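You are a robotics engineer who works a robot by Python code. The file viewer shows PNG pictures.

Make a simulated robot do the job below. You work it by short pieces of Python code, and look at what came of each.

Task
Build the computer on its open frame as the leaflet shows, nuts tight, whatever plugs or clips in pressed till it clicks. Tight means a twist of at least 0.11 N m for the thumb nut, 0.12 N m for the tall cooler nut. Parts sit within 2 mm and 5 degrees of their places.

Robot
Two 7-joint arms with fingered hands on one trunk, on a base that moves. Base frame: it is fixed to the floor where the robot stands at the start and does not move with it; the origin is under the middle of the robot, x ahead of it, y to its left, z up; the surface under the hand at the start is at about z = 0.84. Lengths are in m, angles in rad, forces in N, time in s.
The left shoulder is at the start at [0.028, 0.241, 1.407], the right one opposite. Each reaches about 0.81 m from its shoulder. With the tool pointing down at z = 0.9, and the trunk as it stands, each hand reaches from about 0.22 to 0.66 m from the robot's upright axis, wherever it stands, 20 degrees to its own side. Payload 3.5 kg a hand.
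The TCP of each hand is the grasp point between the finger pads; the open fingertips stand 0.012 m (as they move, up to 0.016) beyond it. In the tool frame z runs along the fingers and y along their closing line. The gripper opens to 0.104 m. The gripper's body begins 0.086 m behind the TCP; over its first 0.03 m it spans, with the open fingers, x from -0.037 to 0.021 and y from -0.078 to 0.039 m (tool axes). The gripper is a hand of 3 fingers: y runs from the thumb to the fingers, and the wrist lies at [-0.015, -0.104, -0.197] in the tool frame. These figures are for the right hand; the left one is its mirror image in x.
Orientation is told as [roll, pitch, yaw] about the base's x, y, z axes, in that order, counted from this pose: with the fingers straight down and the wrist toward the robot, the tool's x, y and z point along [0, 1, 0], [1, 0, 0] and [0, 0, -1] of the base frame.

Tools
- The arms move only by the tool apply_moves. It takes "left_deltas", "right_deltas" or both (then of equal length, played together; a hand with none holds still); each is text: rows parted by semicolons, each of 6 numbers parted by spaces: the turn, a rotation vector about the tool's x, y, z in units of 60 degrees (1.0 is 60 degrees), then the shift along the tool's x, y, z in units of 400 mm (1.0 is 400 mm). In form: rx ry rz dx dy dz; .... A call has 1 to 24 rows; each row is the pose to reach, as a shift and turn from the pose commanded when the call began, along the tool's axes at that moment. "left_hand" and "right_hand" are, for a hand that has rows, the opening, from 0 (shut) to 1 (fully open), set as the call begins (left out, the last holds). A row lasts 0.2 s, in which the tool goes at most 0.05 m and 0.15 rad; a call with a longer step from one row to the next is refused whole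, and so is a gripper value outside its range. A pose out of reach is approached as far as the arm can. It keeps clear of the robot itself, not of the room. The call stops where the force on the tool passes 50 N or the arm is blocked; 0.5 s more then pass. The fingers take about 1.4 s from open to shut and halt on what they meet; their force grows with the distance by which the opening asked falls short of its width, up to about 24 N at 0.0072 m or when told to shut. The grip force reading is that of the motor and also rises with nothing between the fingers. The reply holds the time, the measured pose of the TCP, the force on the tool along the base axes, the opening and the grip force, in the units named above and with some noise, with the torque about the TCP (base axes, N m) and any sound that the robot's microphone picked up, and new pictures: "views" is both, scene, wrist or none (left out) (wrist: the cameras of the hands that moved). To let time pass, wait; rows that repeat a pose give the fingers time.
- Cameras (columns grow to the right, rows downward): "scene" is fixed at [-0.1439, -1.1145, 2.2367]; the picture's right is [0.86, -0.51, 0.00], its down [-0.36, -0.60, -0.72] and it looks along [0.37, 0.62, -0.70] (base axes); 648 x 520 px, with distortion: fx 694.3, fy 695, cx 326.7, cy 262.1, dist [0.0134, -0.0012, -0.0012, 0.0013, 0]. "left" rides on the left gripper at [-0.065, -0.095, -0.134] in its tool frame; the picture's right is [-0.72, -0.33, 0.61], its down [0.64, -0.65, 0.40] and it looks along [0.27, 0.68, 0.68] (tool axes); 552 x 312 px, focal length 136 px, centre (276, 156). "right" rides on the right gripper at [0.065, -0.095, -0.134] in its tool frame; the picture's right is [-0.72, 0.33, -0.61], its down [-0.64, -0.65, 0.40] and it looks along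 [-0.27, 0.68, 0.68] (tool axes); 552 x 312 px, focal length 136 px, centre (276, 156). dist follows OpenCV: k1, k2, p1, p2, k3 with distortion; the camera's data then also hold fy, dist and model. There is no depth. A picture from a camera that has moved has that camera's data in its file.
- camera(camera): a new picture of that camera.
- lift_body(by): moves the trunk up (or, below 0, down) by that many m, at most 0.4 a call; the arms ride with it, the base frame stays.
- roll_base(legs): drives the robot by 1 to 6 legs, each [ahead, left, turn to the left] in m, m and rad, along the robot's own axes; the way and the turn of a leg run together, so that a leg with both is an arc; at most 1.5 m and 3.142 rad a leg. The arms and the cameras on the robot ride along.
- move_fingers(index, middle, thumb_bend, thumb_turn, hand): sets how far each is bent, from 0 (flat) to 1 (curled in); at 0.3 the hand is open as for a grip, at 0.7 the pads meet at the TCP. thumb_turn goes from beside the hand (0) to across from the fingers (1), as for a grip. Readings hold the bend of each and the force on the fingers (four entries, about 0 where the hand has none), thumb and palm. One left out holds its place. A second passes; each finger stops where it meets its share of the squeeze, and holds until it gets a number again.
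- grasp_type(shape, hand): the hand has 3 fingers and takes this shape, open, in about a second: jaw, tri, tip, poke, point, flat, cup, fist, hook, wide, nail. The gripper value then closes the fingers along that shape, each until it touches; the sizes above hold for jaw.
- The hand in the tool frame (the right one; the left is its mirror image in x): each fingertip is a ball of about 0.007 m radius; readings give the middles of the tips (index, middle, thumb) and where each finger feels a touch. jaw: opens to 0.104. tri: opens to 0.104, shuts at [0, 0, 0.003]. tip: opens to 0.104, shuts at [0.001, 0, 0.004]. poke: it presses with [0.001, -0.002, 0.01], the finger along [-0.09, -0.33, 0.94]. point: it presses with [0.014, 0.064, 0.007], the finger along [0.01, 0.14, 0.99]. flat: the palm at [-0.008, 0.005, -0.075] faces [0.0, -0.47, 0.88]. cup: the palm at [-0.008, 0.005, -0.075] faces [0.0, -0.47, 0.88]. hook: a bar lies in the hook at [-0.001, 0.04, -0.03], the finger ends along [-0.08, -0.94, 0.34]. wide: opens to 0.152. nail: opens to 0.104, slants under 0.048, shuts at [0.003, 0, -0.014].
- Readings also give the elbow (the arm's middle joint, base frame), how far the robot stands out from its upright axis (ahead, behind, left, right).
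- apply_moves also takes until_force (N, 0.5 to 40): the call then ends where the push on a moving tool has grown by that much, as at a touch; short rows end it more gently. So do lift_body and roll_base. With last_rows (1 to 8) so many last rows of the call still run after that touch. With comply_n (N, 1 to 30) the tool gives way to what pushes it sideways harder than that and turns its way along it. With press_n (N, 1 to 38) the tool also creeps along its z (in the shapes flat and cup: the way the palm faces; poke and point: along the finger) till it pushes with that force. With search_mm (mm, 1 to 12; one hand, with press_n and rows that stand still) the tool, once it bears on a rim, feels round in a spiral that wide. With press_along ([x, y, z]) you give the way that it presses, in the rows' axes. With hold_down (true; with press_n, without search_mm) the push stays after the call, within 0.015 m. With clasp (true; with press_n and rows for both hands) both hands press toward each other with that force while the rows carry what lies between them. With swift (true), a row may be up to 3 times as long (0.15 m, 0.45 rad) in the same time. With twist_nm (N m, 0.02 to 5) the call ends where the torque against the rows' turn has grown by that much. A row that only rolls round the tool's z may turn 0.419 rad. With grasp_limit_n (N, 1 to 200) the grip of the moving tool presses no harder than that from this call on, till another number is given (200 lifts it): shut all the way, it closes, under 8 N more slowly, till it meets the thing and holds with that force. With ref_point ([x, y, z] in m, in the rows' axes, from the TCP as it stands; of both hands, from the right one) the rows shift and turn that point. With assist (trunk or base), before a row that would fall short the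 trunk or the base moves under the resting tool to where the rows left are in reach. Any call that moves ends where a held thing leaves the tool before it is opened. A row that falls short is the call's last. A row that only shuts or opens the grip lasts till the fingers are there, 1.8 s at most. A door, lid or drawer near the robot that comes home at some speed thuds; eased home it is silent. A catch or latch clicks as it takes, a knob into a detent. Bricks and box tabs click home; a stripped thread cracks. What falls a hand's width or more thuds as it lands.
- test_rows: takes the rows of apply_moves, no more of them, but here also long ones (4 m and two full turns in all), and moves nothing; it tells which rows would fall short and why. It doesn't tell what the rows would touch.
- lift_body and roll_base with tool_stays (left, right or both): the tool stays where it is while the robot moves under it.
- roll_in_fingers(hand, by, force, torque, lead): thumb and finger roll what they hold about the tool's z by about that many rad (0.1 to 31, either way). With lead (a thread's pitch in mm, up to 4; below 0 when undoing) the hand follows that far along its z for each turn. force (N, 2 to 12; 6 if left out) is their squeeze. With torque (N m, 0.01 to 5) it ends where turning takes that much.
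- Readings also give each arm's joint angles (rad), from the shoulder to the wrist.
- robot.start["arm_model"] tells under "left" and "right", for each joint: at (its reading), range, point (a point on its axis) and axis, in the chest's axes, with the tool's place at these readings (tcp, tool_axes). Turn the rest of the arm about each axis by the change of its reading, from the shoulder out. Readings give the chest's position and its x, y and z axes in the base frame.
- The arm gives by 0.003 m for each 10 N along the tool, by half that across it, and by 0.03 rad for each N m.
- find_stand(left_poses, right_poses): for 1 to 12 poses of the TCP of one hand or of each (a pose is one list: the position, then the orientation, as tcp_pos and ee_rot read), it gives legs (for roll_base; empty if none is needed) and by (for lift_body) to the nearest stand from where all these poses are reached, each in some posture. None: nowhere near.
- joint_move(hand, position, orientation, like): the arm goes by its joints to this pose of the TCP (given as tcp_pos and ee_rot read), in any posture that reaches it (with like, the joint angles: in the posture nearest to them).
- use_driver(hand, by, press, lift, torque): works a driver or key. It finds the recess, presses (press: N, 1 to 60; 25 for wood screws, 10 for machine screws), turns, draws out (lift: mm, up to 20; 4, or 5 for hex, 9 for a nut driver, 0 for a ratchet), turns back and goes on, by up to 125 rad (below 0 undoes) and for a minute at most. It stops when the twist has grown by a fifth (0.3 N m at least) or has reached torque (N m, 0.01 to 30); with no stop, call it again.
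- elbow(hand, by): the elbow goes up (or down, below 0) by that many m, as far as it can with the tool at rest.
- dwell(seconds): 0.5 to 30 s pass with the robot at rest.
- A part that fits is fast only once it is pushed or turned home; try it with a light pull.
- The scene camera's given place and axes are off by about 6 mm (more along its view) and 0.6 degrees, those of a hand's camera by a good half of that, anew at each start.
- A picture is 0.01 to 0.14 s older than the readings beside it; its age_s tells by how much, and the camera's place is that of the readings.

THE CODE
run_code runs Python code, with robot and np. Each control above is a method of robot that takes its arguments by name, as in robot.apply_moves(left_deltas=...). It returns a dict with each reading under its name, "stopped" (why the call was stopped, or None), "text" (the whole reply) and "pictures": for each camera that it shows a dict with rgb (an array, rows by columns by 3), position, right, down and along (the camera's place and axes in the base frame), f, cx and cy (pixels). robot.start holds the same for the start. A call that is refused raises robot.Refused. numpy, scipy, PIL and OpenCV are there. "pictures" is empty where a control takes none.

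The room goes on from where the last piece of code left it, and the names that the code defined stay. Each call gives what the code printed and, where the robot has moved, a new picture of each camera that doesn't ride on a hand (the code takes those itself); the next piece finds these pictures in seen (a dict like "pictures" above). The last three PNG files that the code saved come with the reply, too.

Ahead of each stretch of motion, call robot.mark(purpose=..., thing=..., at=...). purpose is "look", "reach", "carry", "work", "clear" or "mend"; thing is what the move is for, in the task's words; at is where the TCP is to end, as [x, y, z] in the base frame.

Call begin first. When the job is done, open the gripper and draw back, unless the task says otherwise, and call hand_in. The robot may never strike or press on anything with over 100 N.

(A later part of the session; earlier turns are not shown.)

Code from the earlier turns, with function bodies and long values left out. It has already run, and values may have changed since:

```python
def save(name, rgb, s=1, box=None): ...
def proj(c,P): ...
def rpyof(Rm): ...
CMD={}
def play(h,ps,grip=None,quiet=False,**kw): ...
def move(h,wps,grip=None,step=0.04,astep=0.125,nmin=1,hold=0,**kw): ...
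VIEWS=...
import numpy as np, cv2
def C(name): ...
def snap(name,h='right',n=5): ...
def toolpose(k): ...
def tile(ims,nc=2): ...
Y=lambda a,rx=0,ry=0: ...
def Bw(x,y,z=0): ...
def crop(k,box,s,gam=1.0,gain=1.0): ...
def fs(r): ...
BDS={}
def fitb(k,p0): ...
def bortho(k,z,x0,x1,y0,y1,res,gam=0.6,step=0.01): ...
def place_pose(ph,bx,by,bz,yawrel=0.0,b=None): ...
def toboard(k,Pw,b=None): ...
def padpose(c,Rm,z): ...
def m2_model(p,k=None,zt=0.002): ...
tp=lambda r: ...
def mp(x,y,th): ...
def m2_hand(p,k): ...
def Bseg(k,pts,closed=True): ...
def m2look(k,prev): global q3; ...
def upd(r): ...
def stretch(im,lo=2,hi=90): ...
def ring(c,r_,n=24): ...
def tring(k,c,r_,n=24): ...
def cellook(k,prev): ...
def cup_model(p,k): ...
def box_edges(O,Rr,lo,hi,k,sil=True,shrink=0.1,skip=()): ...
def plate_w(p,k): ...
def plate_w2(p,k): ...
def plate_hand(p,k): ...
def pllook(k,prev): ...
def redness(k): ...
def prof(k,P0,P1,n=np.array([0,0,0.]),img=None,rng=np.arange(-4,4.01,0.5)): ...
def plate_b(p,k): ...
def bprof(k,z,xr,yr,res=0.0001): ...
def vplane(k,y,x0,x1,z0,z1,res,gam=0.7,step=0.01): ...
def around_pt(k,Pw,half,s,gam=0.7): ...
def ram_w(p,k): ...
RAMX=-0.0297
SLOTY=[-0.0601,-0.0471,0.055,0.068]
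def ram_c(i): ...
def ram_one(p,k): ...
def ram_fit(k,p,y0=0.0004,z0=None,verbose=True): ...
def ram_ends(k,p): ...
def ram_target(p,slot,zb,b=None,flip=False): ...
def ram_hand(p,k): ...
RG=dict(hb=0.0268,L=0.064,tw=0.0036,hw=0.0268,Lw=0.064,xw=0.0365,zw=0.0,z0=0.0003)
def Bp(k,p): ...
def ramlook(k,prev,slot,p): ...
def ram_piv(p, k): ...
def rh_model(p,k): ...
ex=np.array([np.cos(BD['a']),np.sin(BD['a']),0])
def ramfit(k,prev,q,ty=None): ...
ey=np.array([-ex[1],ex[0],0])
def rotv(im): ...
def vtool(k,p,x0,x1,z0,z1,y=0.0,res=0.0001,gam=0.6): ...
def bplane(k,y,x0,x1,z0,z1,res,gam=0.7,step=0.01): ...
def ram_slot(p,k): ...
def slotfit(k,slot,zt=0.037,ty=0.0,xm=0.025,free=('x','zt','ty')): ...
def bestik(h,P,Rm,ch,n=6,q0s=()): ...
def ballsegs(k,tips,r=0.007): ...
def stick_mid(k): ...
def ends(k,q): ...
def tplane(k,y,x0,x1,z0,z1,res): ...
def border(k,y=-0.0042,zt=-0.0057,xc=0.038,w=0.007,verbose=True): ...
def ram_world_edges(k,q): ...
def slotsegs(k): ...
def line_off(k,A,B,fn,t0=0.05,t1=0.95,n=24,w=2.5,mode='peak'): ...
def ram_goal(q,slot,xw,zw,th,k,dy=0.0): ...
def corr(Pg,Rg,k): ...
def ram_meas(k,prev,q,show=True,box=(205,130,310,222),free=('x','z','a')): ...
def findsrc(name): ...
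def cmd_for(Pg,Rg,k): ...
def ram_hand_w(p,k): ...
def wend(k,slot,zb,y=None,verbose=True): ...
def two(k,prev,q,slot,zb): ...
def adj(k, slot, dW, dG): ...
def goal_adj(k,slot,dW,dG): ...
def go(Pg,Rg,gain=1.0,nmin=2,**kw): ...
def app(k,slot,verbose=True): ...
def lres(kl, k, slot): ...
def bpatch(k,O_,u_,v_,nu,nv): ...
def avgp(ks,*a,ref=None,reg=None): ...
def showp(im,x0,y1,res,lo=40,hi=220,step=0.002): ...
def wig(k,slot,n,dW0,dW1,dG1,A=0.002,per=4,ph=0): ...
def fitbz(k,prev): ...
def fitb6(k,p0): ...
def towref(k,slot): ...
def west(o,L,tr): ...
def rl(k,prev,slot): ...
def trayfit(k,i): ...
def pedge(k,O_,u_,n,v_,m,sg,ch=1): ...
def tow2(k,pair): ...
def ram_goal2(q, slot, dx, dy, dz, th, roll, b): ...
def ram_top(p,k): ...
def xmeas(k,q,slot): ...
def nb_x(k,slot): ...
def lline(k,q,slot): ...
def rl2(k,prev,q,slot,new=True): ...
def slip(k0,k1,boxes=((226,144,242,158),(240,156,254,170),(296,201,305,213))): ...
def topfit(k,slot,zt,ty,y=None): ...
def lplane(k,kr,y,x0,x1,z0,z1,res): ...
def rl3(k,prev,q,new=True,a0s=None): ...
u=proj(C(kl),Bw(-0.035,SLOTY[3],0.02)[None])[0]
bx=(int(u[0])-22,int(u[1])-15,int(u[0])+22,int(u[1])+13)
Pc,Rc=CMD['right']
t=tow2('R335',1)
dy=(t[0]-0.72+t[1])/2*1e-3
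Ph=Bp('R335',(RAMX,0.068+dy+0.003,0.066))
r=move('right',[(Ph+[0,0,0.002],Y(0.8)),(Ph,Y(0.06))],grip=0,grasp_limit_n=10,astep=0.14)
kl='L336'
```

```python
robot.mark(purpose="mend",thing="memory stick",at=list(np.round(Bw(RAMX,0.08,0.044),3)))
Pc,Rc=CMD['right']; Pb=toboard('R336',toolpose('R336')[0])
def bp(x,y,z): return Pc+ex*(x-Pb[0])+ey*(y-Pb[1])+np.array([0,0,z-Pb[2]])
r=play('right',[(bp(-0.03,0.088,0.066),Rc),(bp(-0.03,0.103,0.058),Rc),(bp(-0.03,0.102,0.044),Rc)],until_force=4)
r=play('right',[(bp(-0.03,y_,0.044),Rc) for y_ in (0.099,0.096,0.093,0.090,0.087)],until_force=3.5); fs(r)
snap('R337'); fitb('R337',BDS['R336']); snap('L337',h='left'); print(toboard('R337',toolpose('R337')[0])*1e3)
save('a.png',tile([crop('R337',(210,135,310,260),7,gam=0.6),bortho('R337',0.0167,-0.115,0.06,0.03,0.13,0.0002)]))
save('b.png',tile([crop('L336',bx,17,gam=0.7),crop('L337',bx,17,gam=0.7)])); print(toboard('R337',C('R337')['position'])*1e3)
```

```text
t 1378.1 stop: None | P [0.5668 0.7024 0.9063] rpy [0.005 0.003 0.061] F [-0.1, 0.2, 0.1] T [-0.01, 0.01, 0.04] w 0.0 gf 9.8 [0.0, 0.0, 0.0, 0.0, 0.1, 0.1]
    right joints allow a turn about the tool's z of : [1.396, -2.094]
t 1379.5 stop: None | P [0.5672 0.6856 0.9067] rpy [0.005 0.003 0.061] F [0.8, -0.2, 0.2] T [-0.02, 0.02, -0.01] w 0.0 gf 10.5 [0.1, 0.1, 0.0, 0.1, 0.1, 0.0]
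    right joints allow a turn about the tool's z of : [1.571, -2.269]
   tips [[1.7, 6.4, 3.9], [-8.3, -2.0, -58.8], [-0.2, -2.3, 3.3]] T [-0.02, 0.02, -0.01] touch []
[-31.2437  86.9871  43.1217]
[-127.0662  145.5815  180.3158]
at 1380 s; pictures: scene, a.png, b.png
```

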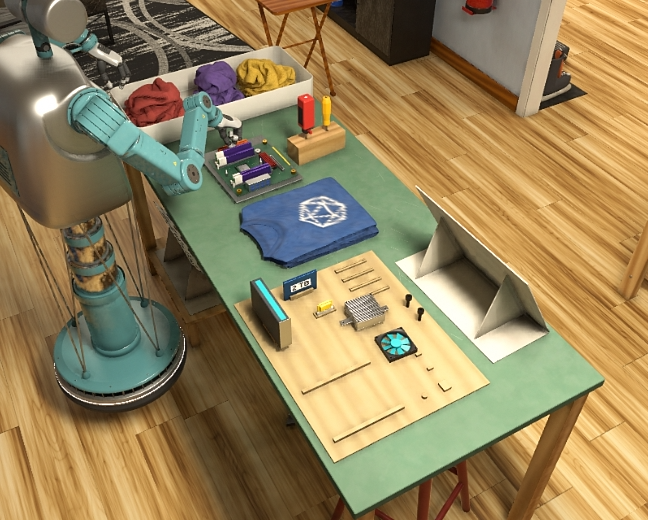

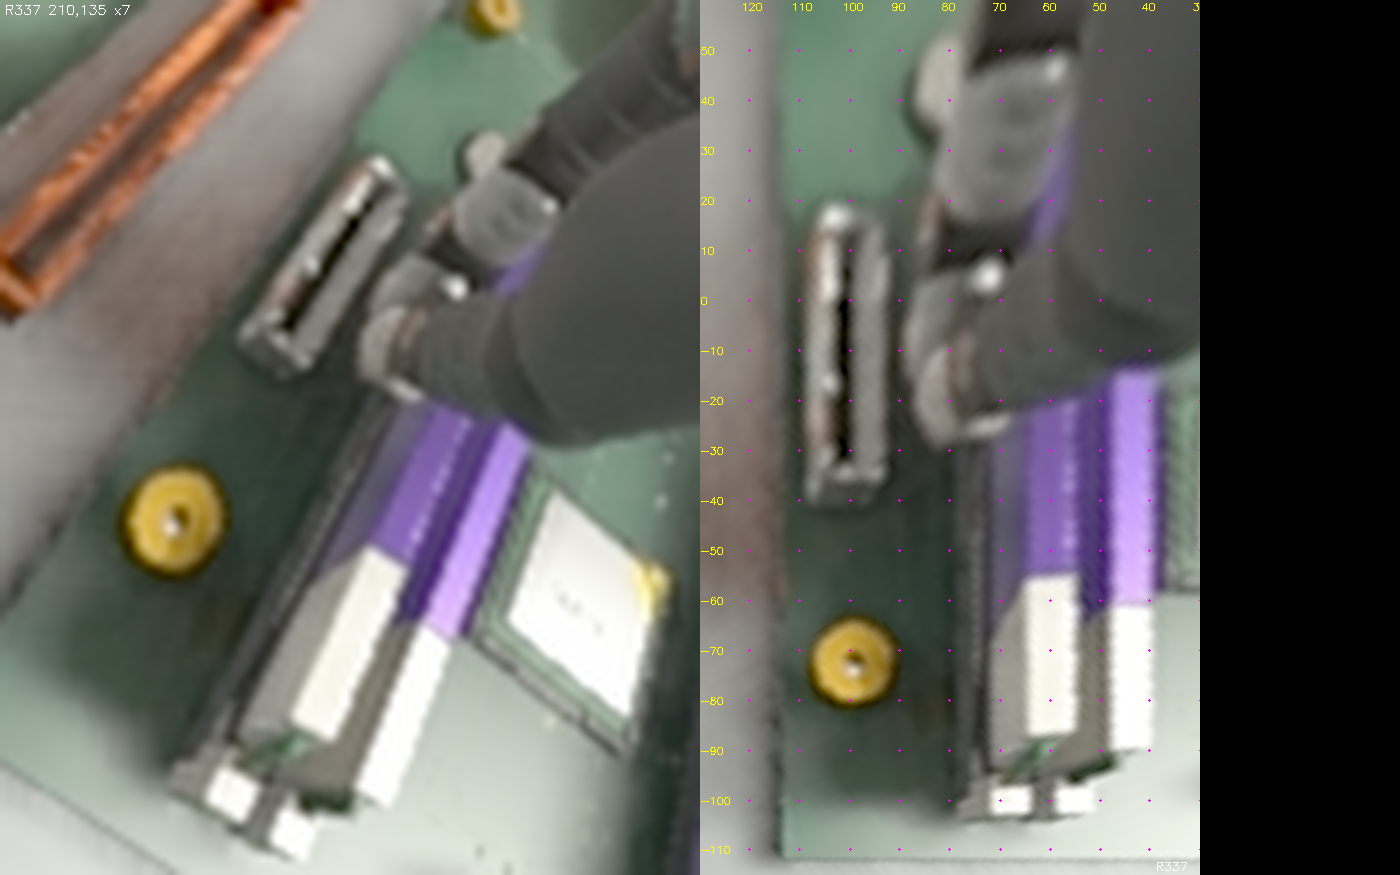

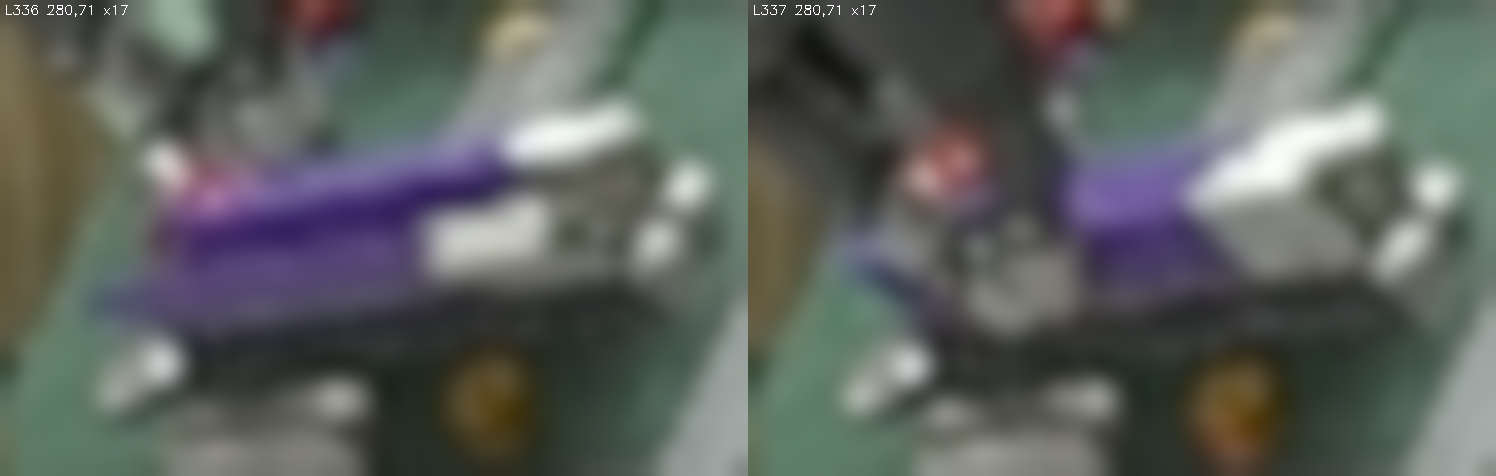

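```python
Pc,Rc=CMD['right']; Pb=toboard('R337',toolpose('R337')[0])
r=play('right',[(bp(Pb[0],y_,z_),Rc) for y_,z_ in ((0.0845,0.043),(0.082,0.0425),(0.0805,0.042),(0.0795,0.041),(0.079,0.040),(0.079,0.040))],until_force=3.5); fs(r)
snap('R338'); fitb('R338',BDS['R337']); snap('L338',h='left'); print(toboard('R338',toolpose('R338')[0])*1e3)
save('a.png',tile([crop('R338',(210,135,310,260),7,gam=0.6),bortho('R338',0.0167,-0.115,0.06,0.03,0.13,0.0002)]))
save('b.png',tile([crop('L337',bx,17,gam=0.7),crop('L338',bx,17,gam=0.7)])); print(toboard('R338',C('R338')['position'])*1e3)
```

```text
t 1380.9 stop: None | P [0.5684 0.6777 0.9044] rpy [0.005 0.003 0.061] F [-0.6, 0.0, 0.3] T [0.01, -0.01, 0.0] w 0.0 gf 10.4 [0.0, 0.0, 0.0, 0.0, 0.0, 0.1]
    right joints allow a turn about the tool's z of : [1.571, -2.269]
   tips [[1.7, 6.4, 3.9], [-8.3, -2.0, -58.8], [-0.2, -2.3, 3.3]] T [0.01, -0.01, 0.0] touch []
[-30.1089  78.7917  41.2634]
[-125.907   137.5189  178.4177]
at 1381 s; pictures: scene, a.png, b.png
```

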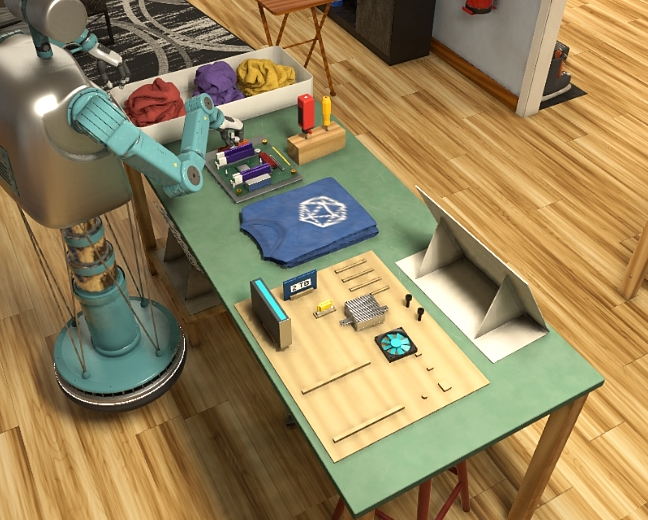

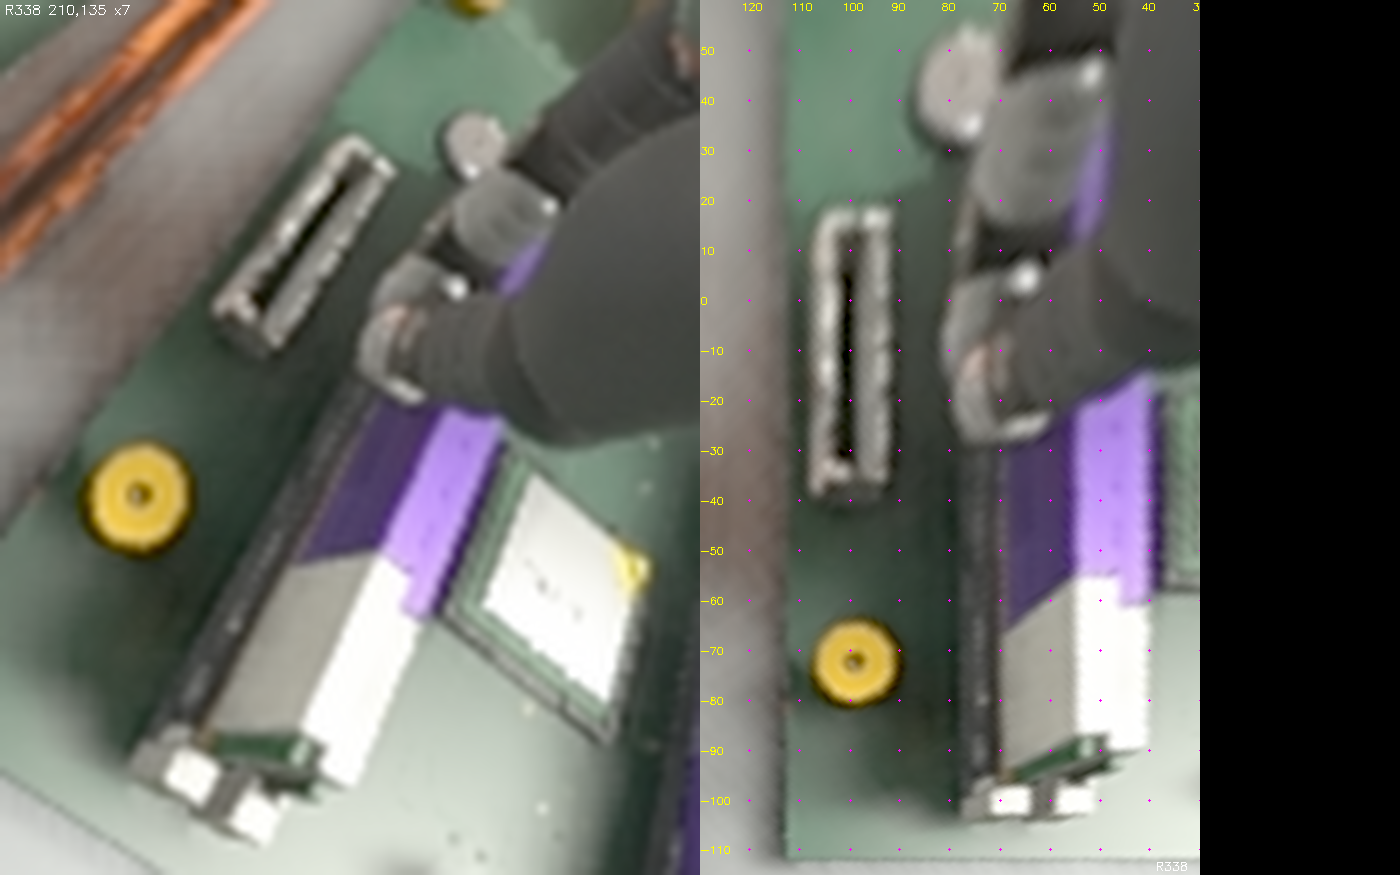

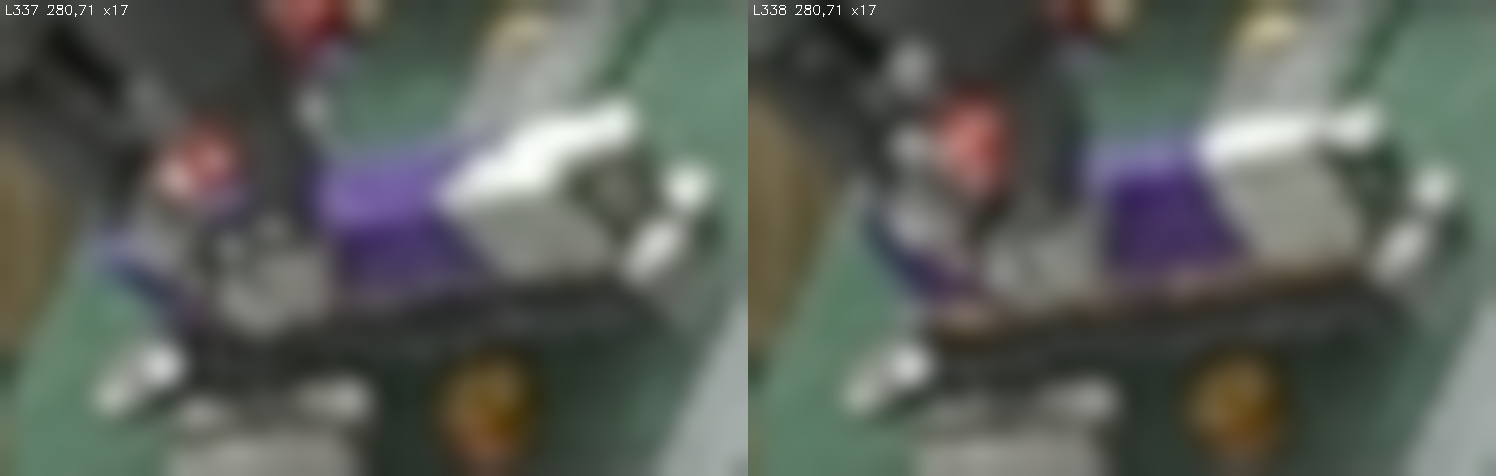

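```python
Pc,Rc=CMD['right']; Pb=toboard('R338',toolpose('R338')[0])
r=play('right',[(bp(Pb[0],y_,z_),Rc) for y_,z_ in ((0.0777,0.041),(0.0773,0.041),(0.0773,0.041),(0.0795,0.043),(0.0805,0.050),(0.079,0.058),(0.075,0.064))],until_force=3.5); fs(r)
snap('R339'); fitb('R339',BDS['R338']); snap('L339',h='left'); print(toboard('R339',toolpose('R339')[0])*1e3)
save('a.png',tile([crop('R339',(210,135,310,260),7,gam=0.6),bortho('R339',0.0167,-0.115,0.06,0.03,0.13,0.0002)]))
save('b.png',tile([crop('L338',bx,17,gam=0.7),crop('L339',bx,17,gam=0.7)])); print(toboard('R339',C('R339')['position'])*1e3)
```

```text
t 1383.0 stop: None | P [0.5675 0.6749 0.9267] rpy [0.005 0.001 0.061] F [0.3, 0.2, 0.0] T [-0.02, 0.0, 0.03] w 0.0 gf 9.7 [0.0, 0.1, 0.0, 0.1, 0.1, 0.0]
    right joints allow a turn about the tool's z of : [1.745, -2.443]
   tips [[1.7, 6.4, 3.9], [-8.3, -2.0, -58.8], [-0.2, -2.3, 3.3]] T [-0.02, 0.0, 0.03] touch []
[-30.1268  75.5654  63.8052]
[-125.7522  134.774   200.8729]
at 1383 s; pictures: scene, a.png, b.png
```

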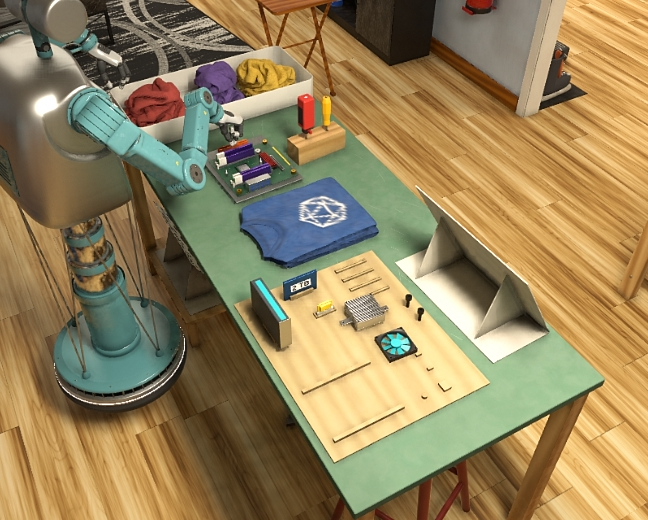

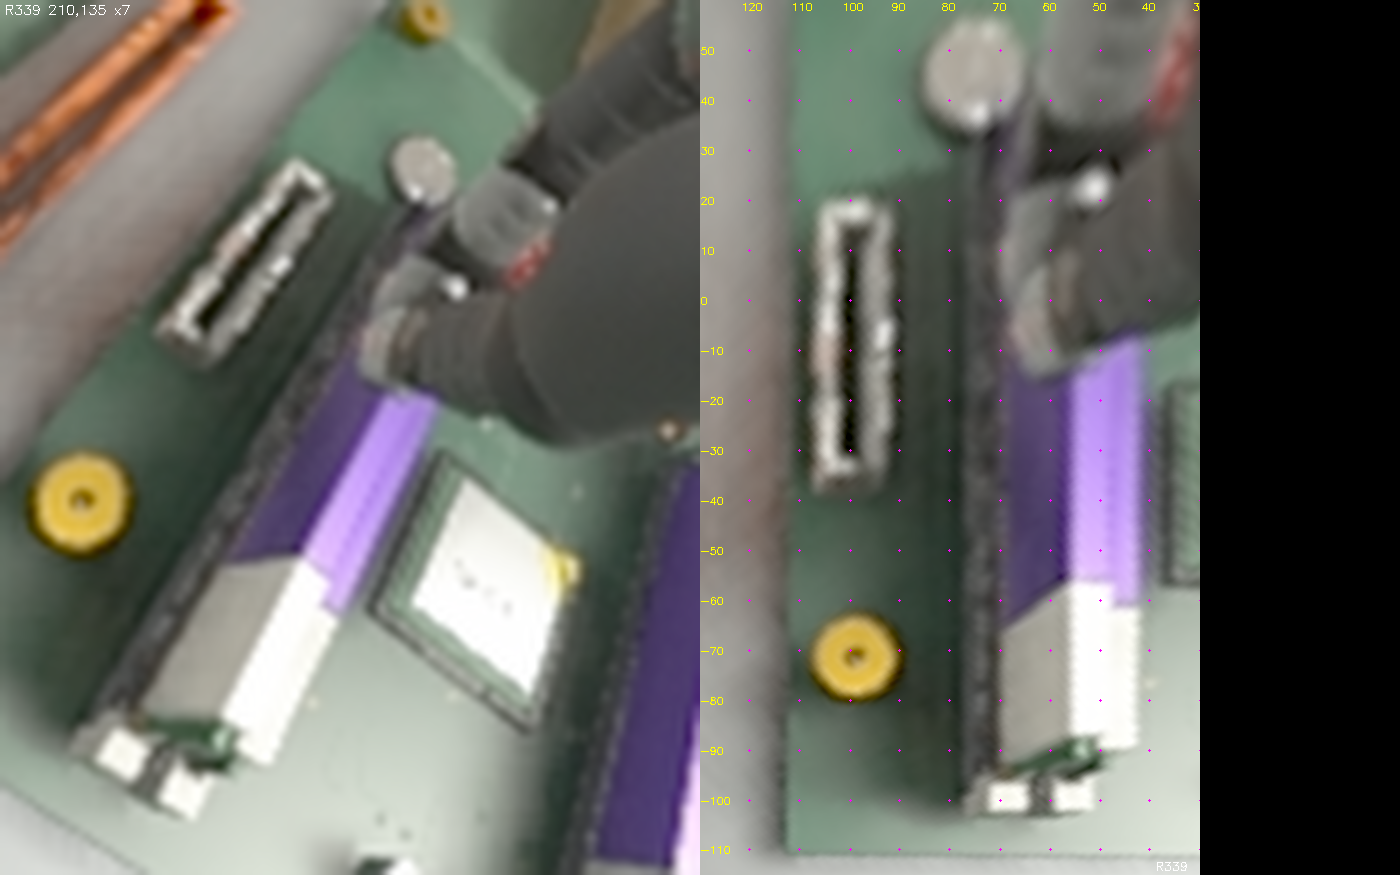

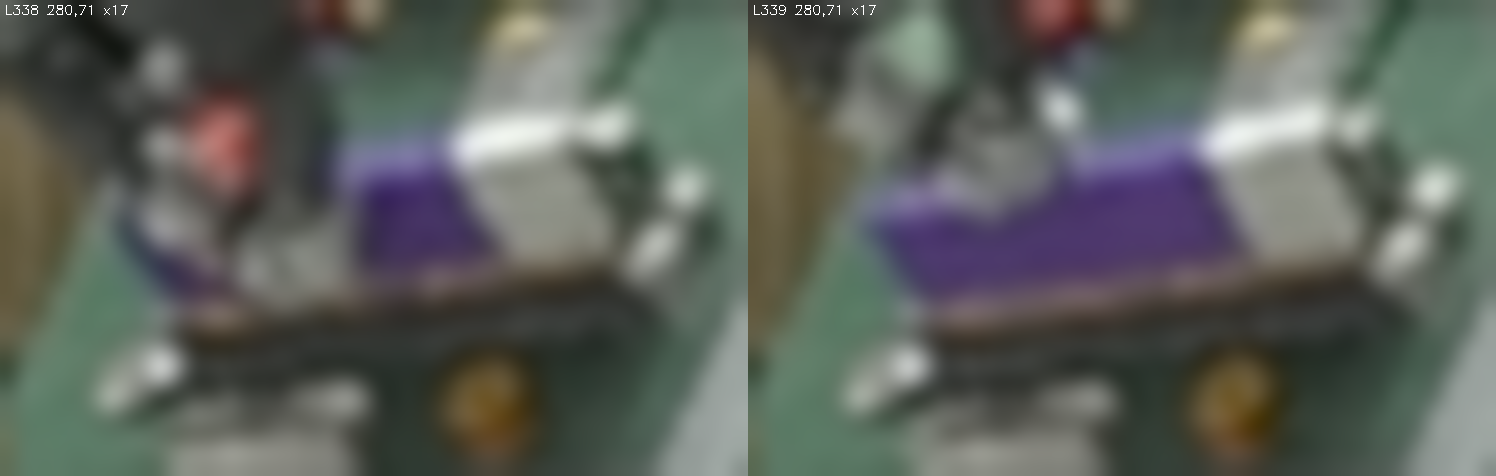

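```python
robot.mark(purpose="work",thing="memory stick",at=list(np.round(Bw(RAMX,0.0688,0.047),3)))
Pc,Rc=CMD['right']; Pb=toboard('R339',toolpose('R339')[0])
r=play('right',[(bp(-0.0297,y_,z_),Rc) for y_,z_ in ((0.070,0.064),(0.0658,0.063),(0.0658,0.061),(0.0658,0.059),(0.066,0.057),(0.0665,0.055))],until_force=3.0); fs(r)
def lk(k,prev):
    snap(k); fitb(k,BDS[prev]); snap('L'+k[1:],h='left'); print('tcp',toboard(k,toolpose(k)[0])*1e3,'cam',toboard(k,C(k)['position'])*1e3)
    save('a.png',tile([crop(k,(210,135,310,260),7,gam=0.6),bortho(k,0.0167,-0.115,0.06,0.03,0.13,0.0002)]))
    save('b.png',tile([crop('L'+prev[1:],bx,17,gam=0.7),crop('L'+k[1:],bx,17,gam=0.7)]))
lk('R340','R339')
```

```text
t 1385.0 stop: stopped in row 6 (right hand): the force on the tool changed by as much as was asked; the commanded pose now lies on the row's line, as far along as the tool got | P [0.5693 0.6648 0.9204] rpy [0.005 0.003 0.061] F [-0.8, 0.6, 0.5] T [0.01, 0.0, 0.02] w 0.0 gf 10.3 [0.0, 0.1, 0.0, 0.0, 0.0, 0.0]
    right joints allow a turn about the tool's z of : [1.745, -2.443]
    stopped in row 6 (right hand) : the force on the tool changed by as much as was asked; the commanded pose now lies on the row's line, as far along as the tool got
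   tips [[1.7, 6.4, 3.9], [-8.3, -2.0, -58.8], [-0.2, -2.3, 3.3]] T [0.01, 0.0, 0.02] touch []
tcp [-29.7574  65.5036  56.7092] cam [-125.3407  124.6868  193.8173]
at 1385 s; pictures: scene, a.png, b.png
```

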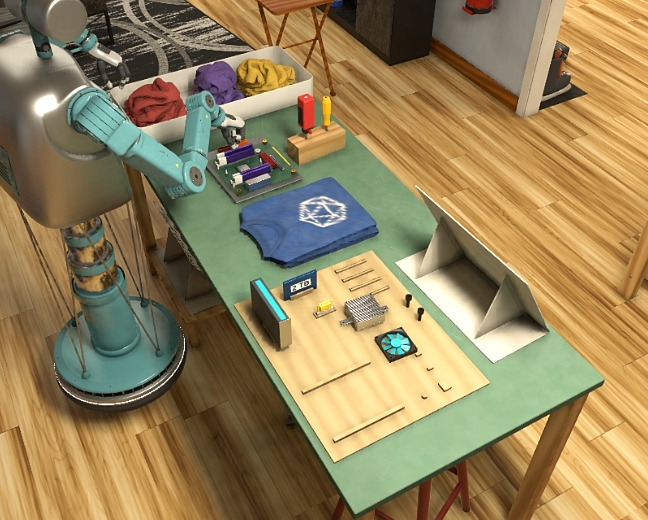

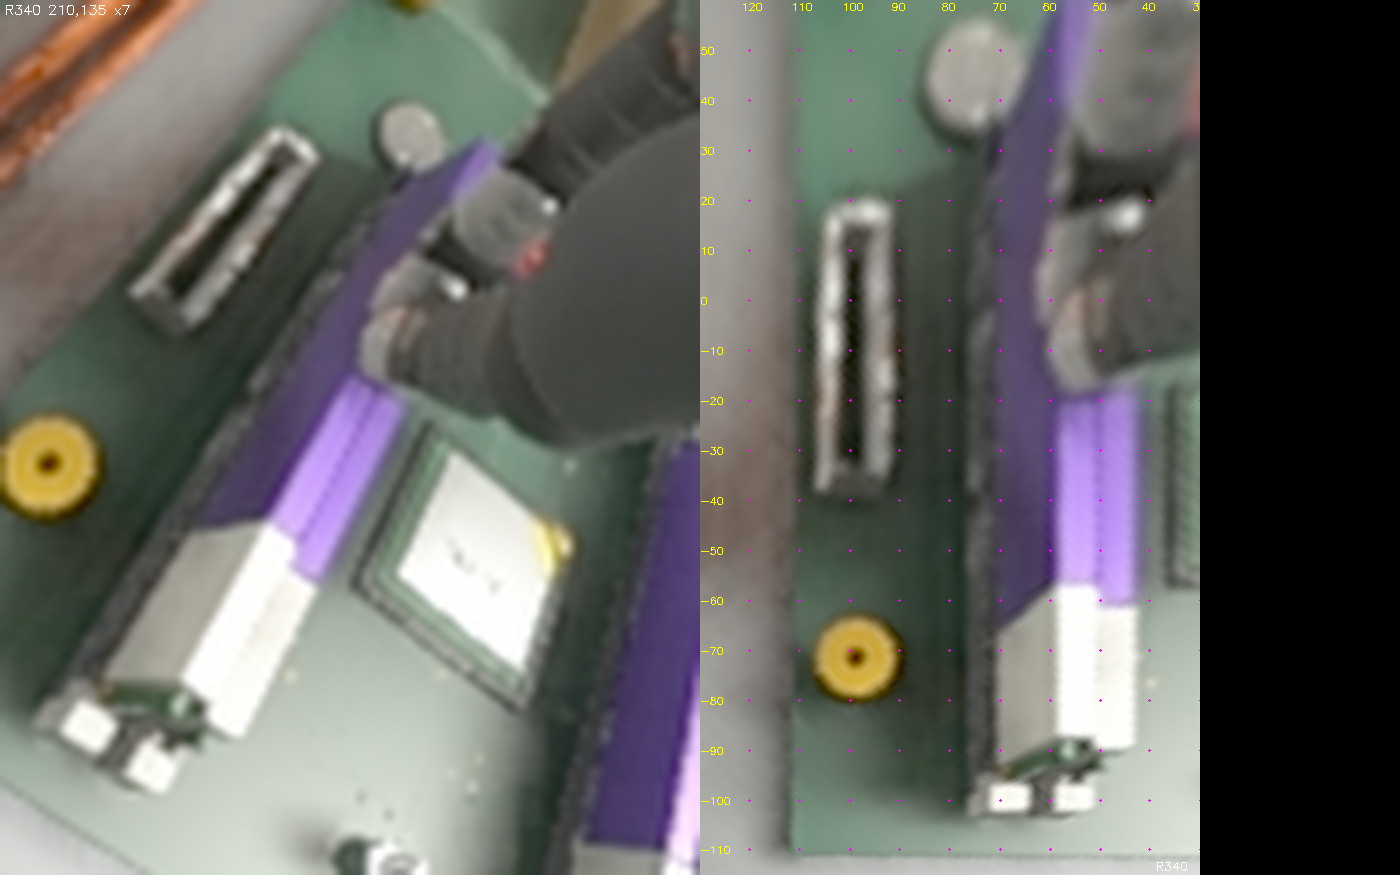

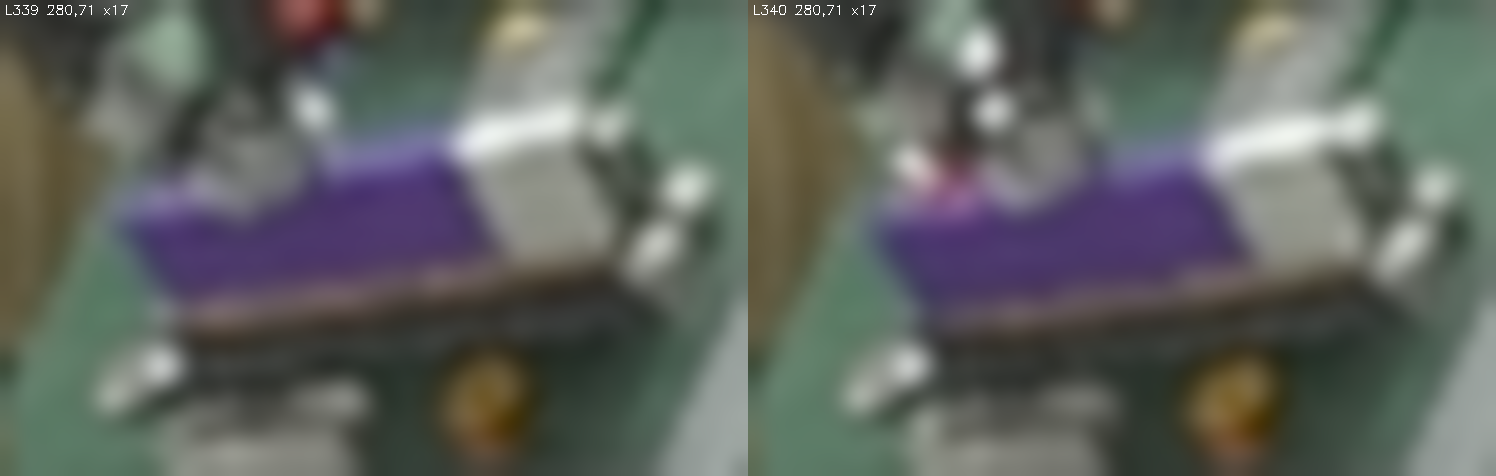

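```python
Pc,Rc=CMD['right']; Pb=toboard('R340',toolpose('R340')[0])
r=play('right',[(bp(-0.0297,y_,z_),Rc) for y_,z_ in ((0.0665,0.055),(0.0678,0.0535),(0.0686,0.052),(0.0686,0.049),(0.0686,0.046),(0.0686,0.043),(0.0686,0.040))],until_force=11.0); fs(r)
lk('R341','R340')
```

```text
t 1387.0 stop: stopped in row 7 (right hand): the force on the tool changed by as much as was asked; the commanded pose now lies on the row's line, as far along as the tool got | P [0.5691 0.668  0.9145] rpy [0.005 0.003 0.061] F [0.1, -0.2, -0.3] T [-0.04, 0.01, -0.01] w 0.0 gf 9.9 [0.0, 0.0, 0.0, 0.0, 0.0, 0.1]
    right joints allow a turn about the tool's z of : [1.745, -2.269]
    stopped in row 7 (right hand) : the force on the tool changed by as much as was asked; the commanded pose now lies on the row's line, as far along as the tool got
   tips [[1.7, 6.4, 3.9], [-8.3, -2.0, -58.8], [0.0, -4.4, 3.6]] T [-0.04, 0.01, -0.01] touch []
tcp [-30.0117  69.0395  51.5376] cam [-125.8953  127.5719  188.7154]
at 1387 s; pictures: scene, a.png, b.png
```

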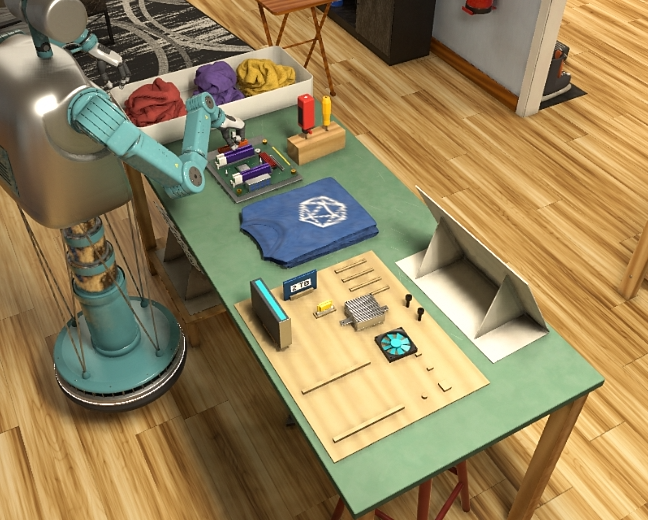

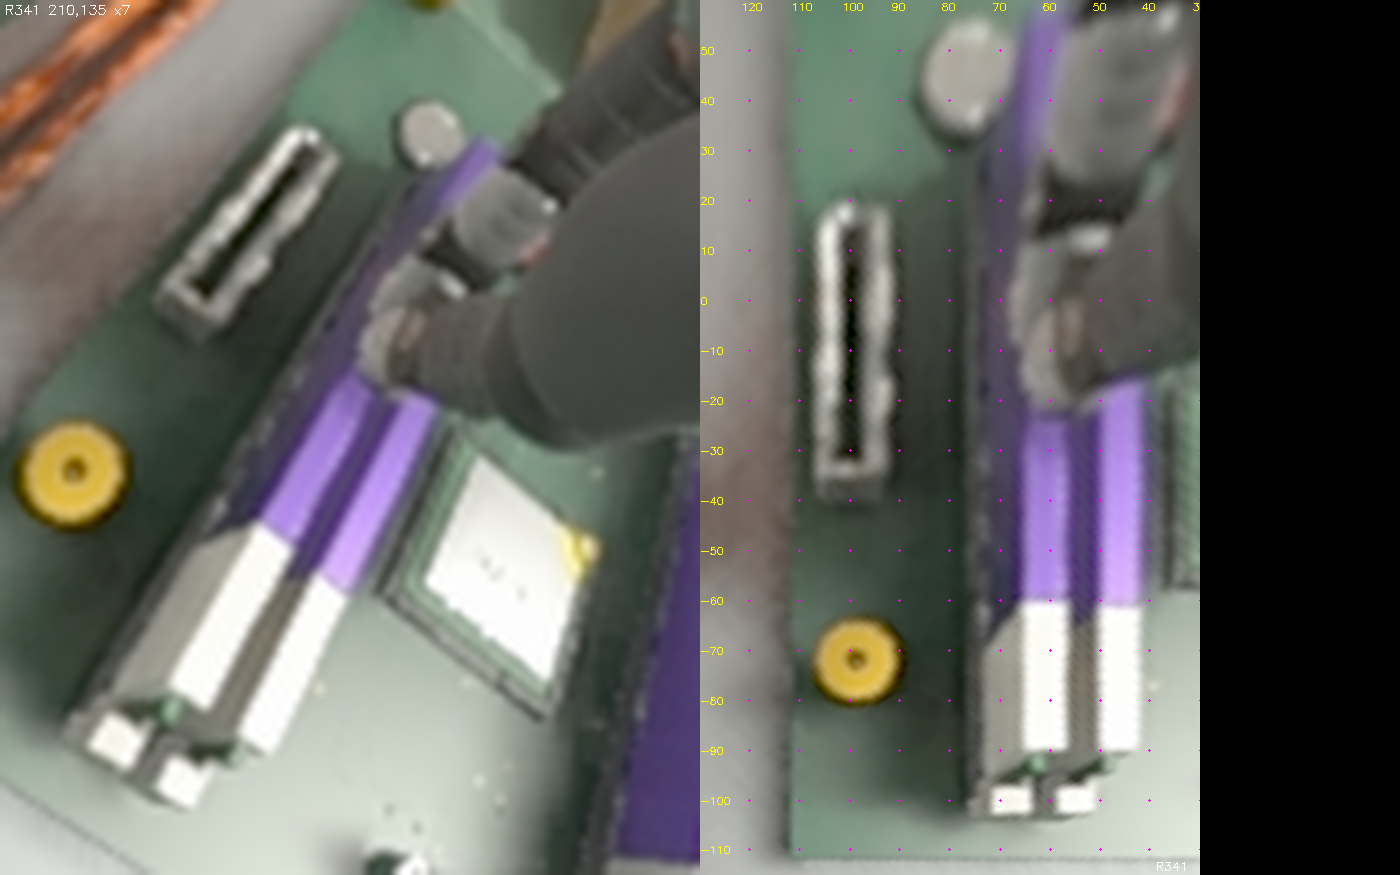

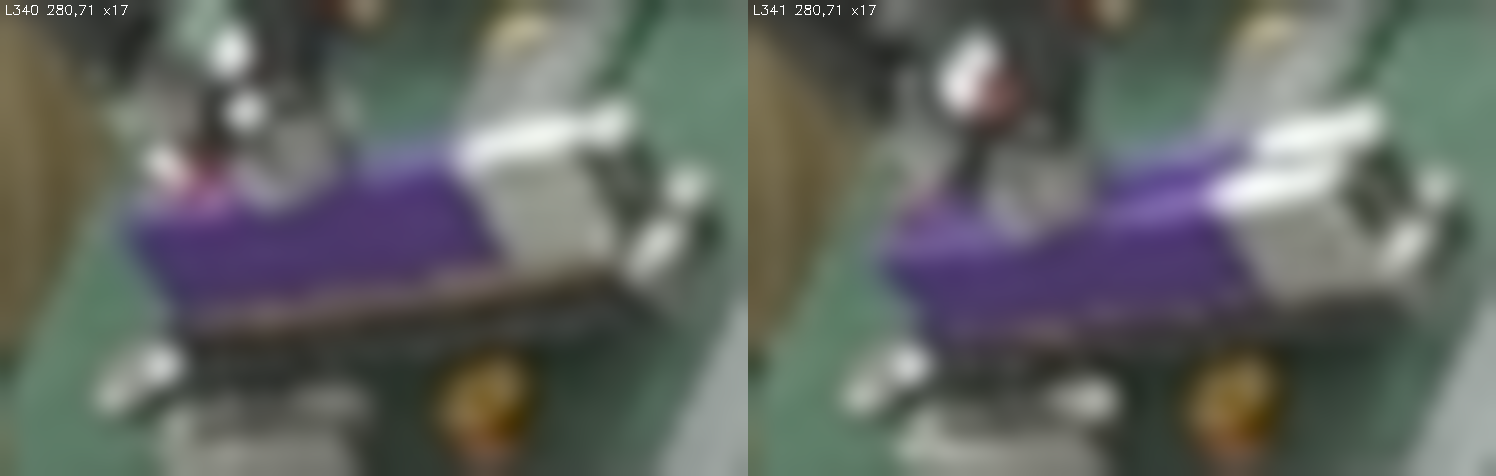

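```python
Pc,Rc=CMD['right']; Pb=toboard('R341',toolpose('R341')[0])
r=play('right',[(bp(-0.027,0.0686,z_),Rc) for z_ in (0.0505,0.047,0.043,0.039,0.035,0.031,0.027)],until_force=22.0); fs(r)
lk('R342','R341')
```

```text
*** heard: snap
t 1388.8 stop: stopped in row 7 (right hand): the force on the tool changed by as much as was asked; the commanded pose now lies on the row's line, as far along as the tool got | P [0.5723 0.6673 0.9099] rpy [0.005 0.003 0.061] F [0.5, 0.6, 2.1] T [0.01, -0.03, 0.0] w 0.0 gf 10.2 [0.0, 0.0, 0.0, 0.0, 0.0, 0.1]
    right joints allow a turn about the tool's z of : [1.745, -2.269]
    heard : snap
    stopped in row 7 (right hand) : the force on the tool changed by as much as was asked; the commanded pose now lies on the row's line, as far along as the tool got
   tips [[2.4, 5.1, 4.0], [-8.3, -2.0, -58.8], [-1.0, -3.8, 2.4]] T [0.01, -0.03, 0.0] touch []
tcp [-25.743   68.6754  46.121 ] cam [-121.6234  127.2887  183.2666]
at 1389 s; pictures: scene, a.png, b.png
```

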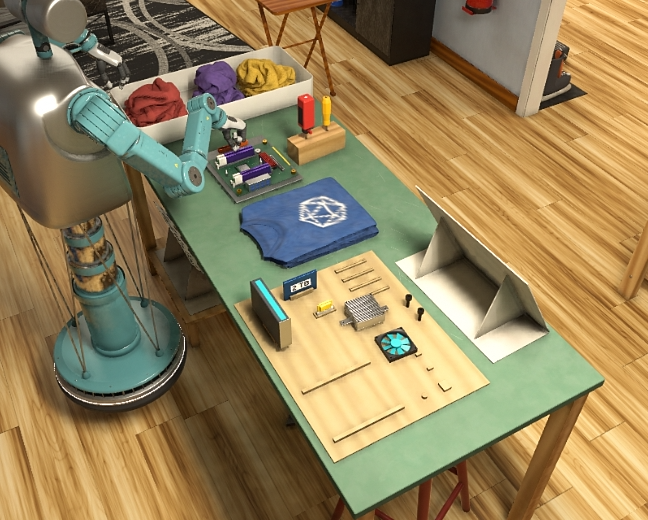

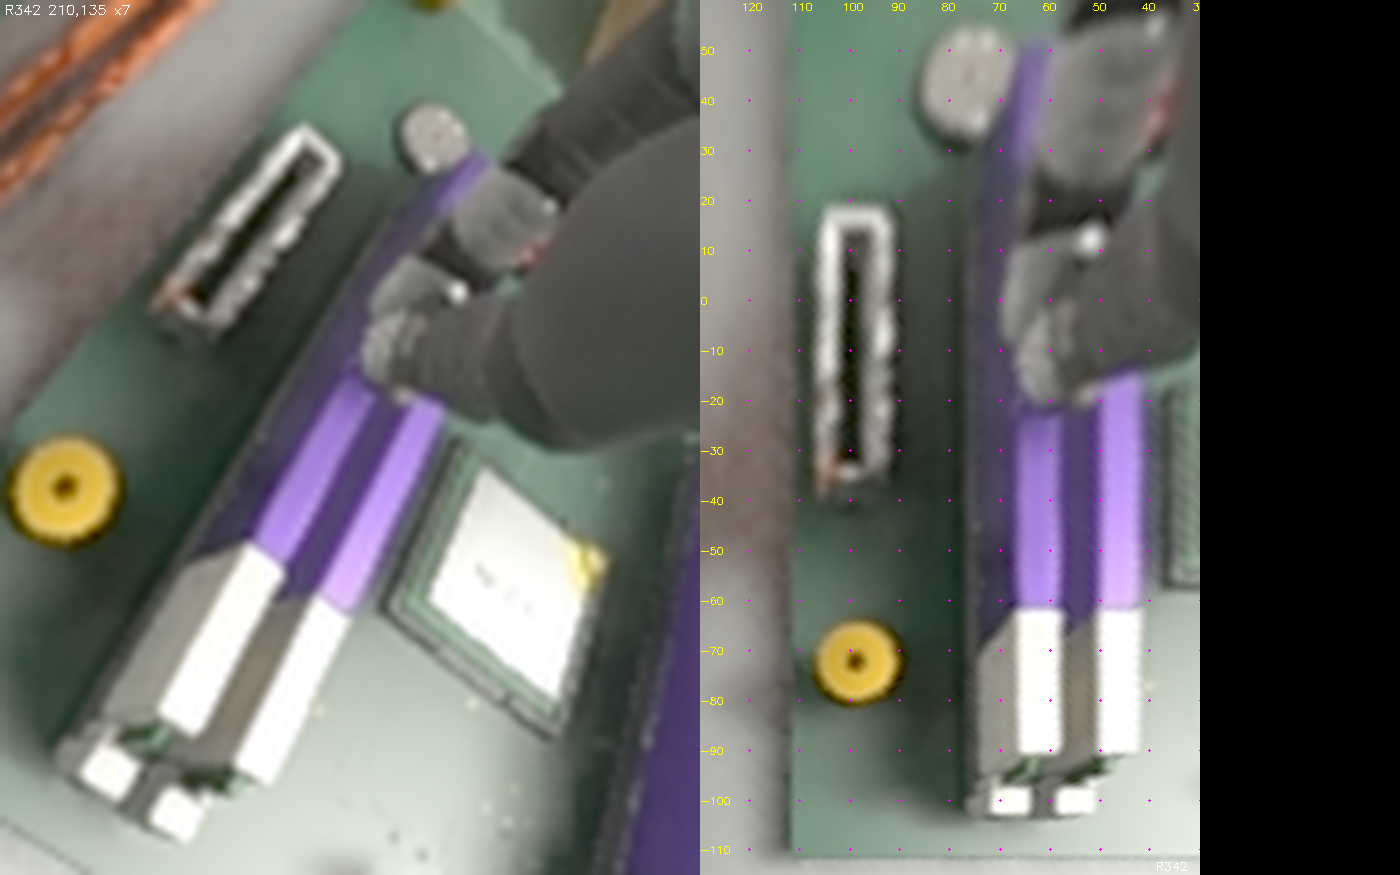

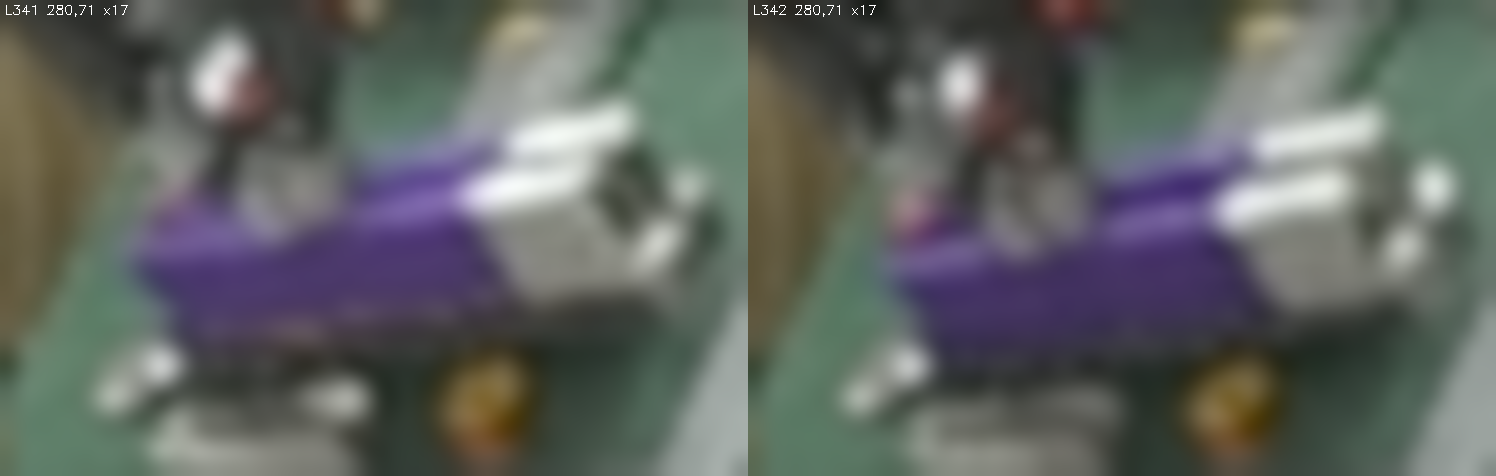

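```python
print(findsrc('orth')[-1][1]); print(findsrc('tri2')[-1][1]); print(findsrc('onz')[-1][1]); print(findsrc('box_edges')[-1][1]); print(findsrc('overlay')[-1][1])
save('a.png',crop('R317',(70,140,260,300),6,gam=0.8))
save('b.png',crop('R320',(90,170,280,312),6,gam=0.8))
for k in ['R189','R190','R213','R229','R249','R270','R299','R317','R318','R320']:
    print(k,np.round(C(k)['position'],3),np.round(proj(C(k),np.array([[0.575,-0.118,0.87]]))[0]))
```

```text
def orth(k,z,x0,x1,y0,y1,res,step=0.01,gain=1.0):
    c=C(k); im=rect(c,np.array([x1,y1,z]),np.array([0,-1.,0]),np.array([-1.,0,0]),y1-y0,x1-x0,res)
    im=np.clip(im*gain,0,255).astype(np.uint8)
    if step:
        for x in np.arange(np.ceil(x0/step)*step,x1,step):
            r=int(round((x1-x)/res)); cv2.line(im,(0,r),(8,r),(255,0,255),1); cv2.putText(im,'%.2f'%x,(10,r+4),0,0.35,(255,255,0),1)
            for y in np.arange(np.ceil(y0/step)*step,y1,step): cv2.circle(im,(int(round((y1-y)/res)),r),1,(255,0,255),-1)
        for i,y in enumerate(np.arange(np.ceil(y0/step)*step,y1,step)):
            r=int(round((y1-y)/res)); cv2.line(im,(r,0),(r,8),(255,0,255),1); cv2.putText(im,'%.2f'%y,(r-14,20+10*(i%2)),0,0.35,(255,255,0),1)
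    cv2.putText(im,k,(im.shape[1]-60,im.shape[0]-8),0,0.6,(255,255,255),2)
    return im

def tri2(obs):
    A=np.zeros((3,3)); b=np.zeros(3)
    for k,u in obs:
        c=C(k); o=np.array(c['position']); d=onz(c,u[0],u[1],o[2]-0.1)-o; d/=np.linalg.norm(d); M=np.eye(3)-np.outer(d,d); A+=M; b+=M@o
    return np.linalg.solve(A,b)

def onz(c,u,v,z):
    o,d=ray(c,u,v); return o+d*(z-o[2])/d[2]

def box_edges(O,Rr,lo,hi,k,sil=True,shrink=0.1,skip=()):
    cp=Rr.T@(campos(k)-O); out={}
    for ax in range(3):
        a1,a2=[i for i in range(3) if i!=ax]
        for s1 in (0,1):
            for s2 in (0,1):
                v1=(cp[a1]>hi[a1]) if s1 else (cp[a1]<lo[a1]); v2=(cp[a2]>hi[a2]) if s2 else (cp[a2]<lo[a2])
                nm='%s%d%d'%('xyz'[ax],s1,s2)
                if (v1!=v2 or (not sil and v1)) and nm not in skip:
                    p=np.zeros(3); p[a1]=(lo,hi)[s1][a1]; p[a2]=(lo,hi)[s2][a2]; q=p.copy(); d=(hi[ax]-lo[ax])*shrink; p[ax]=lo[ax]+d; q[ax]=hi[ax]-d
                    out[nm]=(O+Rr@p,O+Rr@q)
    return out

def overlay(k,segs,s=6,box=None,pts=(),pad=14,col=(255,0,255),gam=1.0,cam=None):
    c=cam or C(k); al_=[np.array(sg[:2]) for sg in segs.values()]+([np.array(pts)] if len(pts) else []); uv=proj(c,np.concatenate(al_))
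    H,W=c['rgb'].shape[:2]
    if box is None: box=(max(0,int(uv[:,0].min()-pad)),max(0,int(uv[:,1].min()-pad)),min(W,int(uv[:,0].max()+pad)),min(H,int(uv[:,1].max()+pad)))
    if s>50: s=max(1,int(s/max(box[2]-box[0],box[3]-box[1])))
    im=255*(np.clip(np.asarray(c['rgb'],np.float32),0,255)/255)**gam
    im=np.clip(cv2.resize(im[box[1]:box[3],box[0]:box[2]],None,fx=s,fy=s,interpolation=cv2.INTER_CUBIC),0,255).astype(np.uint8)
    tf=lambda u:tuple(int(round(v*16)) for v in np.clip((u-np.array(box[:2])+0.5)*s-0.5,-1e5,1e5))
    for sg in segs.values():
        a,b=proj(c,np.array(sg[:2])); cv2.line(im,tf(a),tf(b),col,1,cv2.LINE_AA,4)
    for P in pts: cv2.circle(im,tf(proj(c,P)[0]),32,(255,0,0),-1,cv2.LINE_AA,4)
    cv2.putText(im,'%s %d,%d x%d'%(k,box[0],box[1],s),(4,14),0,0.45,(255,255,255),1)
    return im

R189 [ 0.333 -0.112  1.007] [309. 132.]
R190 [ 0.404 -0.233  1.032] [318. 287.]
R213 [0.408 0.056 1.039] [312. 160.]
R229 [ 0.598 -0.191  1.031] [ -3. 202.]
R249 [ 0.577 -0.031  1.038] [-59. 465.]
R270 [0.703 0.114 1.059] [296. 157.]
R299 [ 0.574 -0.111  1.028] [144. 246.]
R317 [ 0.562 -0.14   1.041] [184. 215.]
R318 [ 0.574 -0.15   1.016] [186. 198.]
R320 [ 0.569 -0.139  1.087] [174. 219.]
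at 1389 s; pictures: a.png, b.png
```

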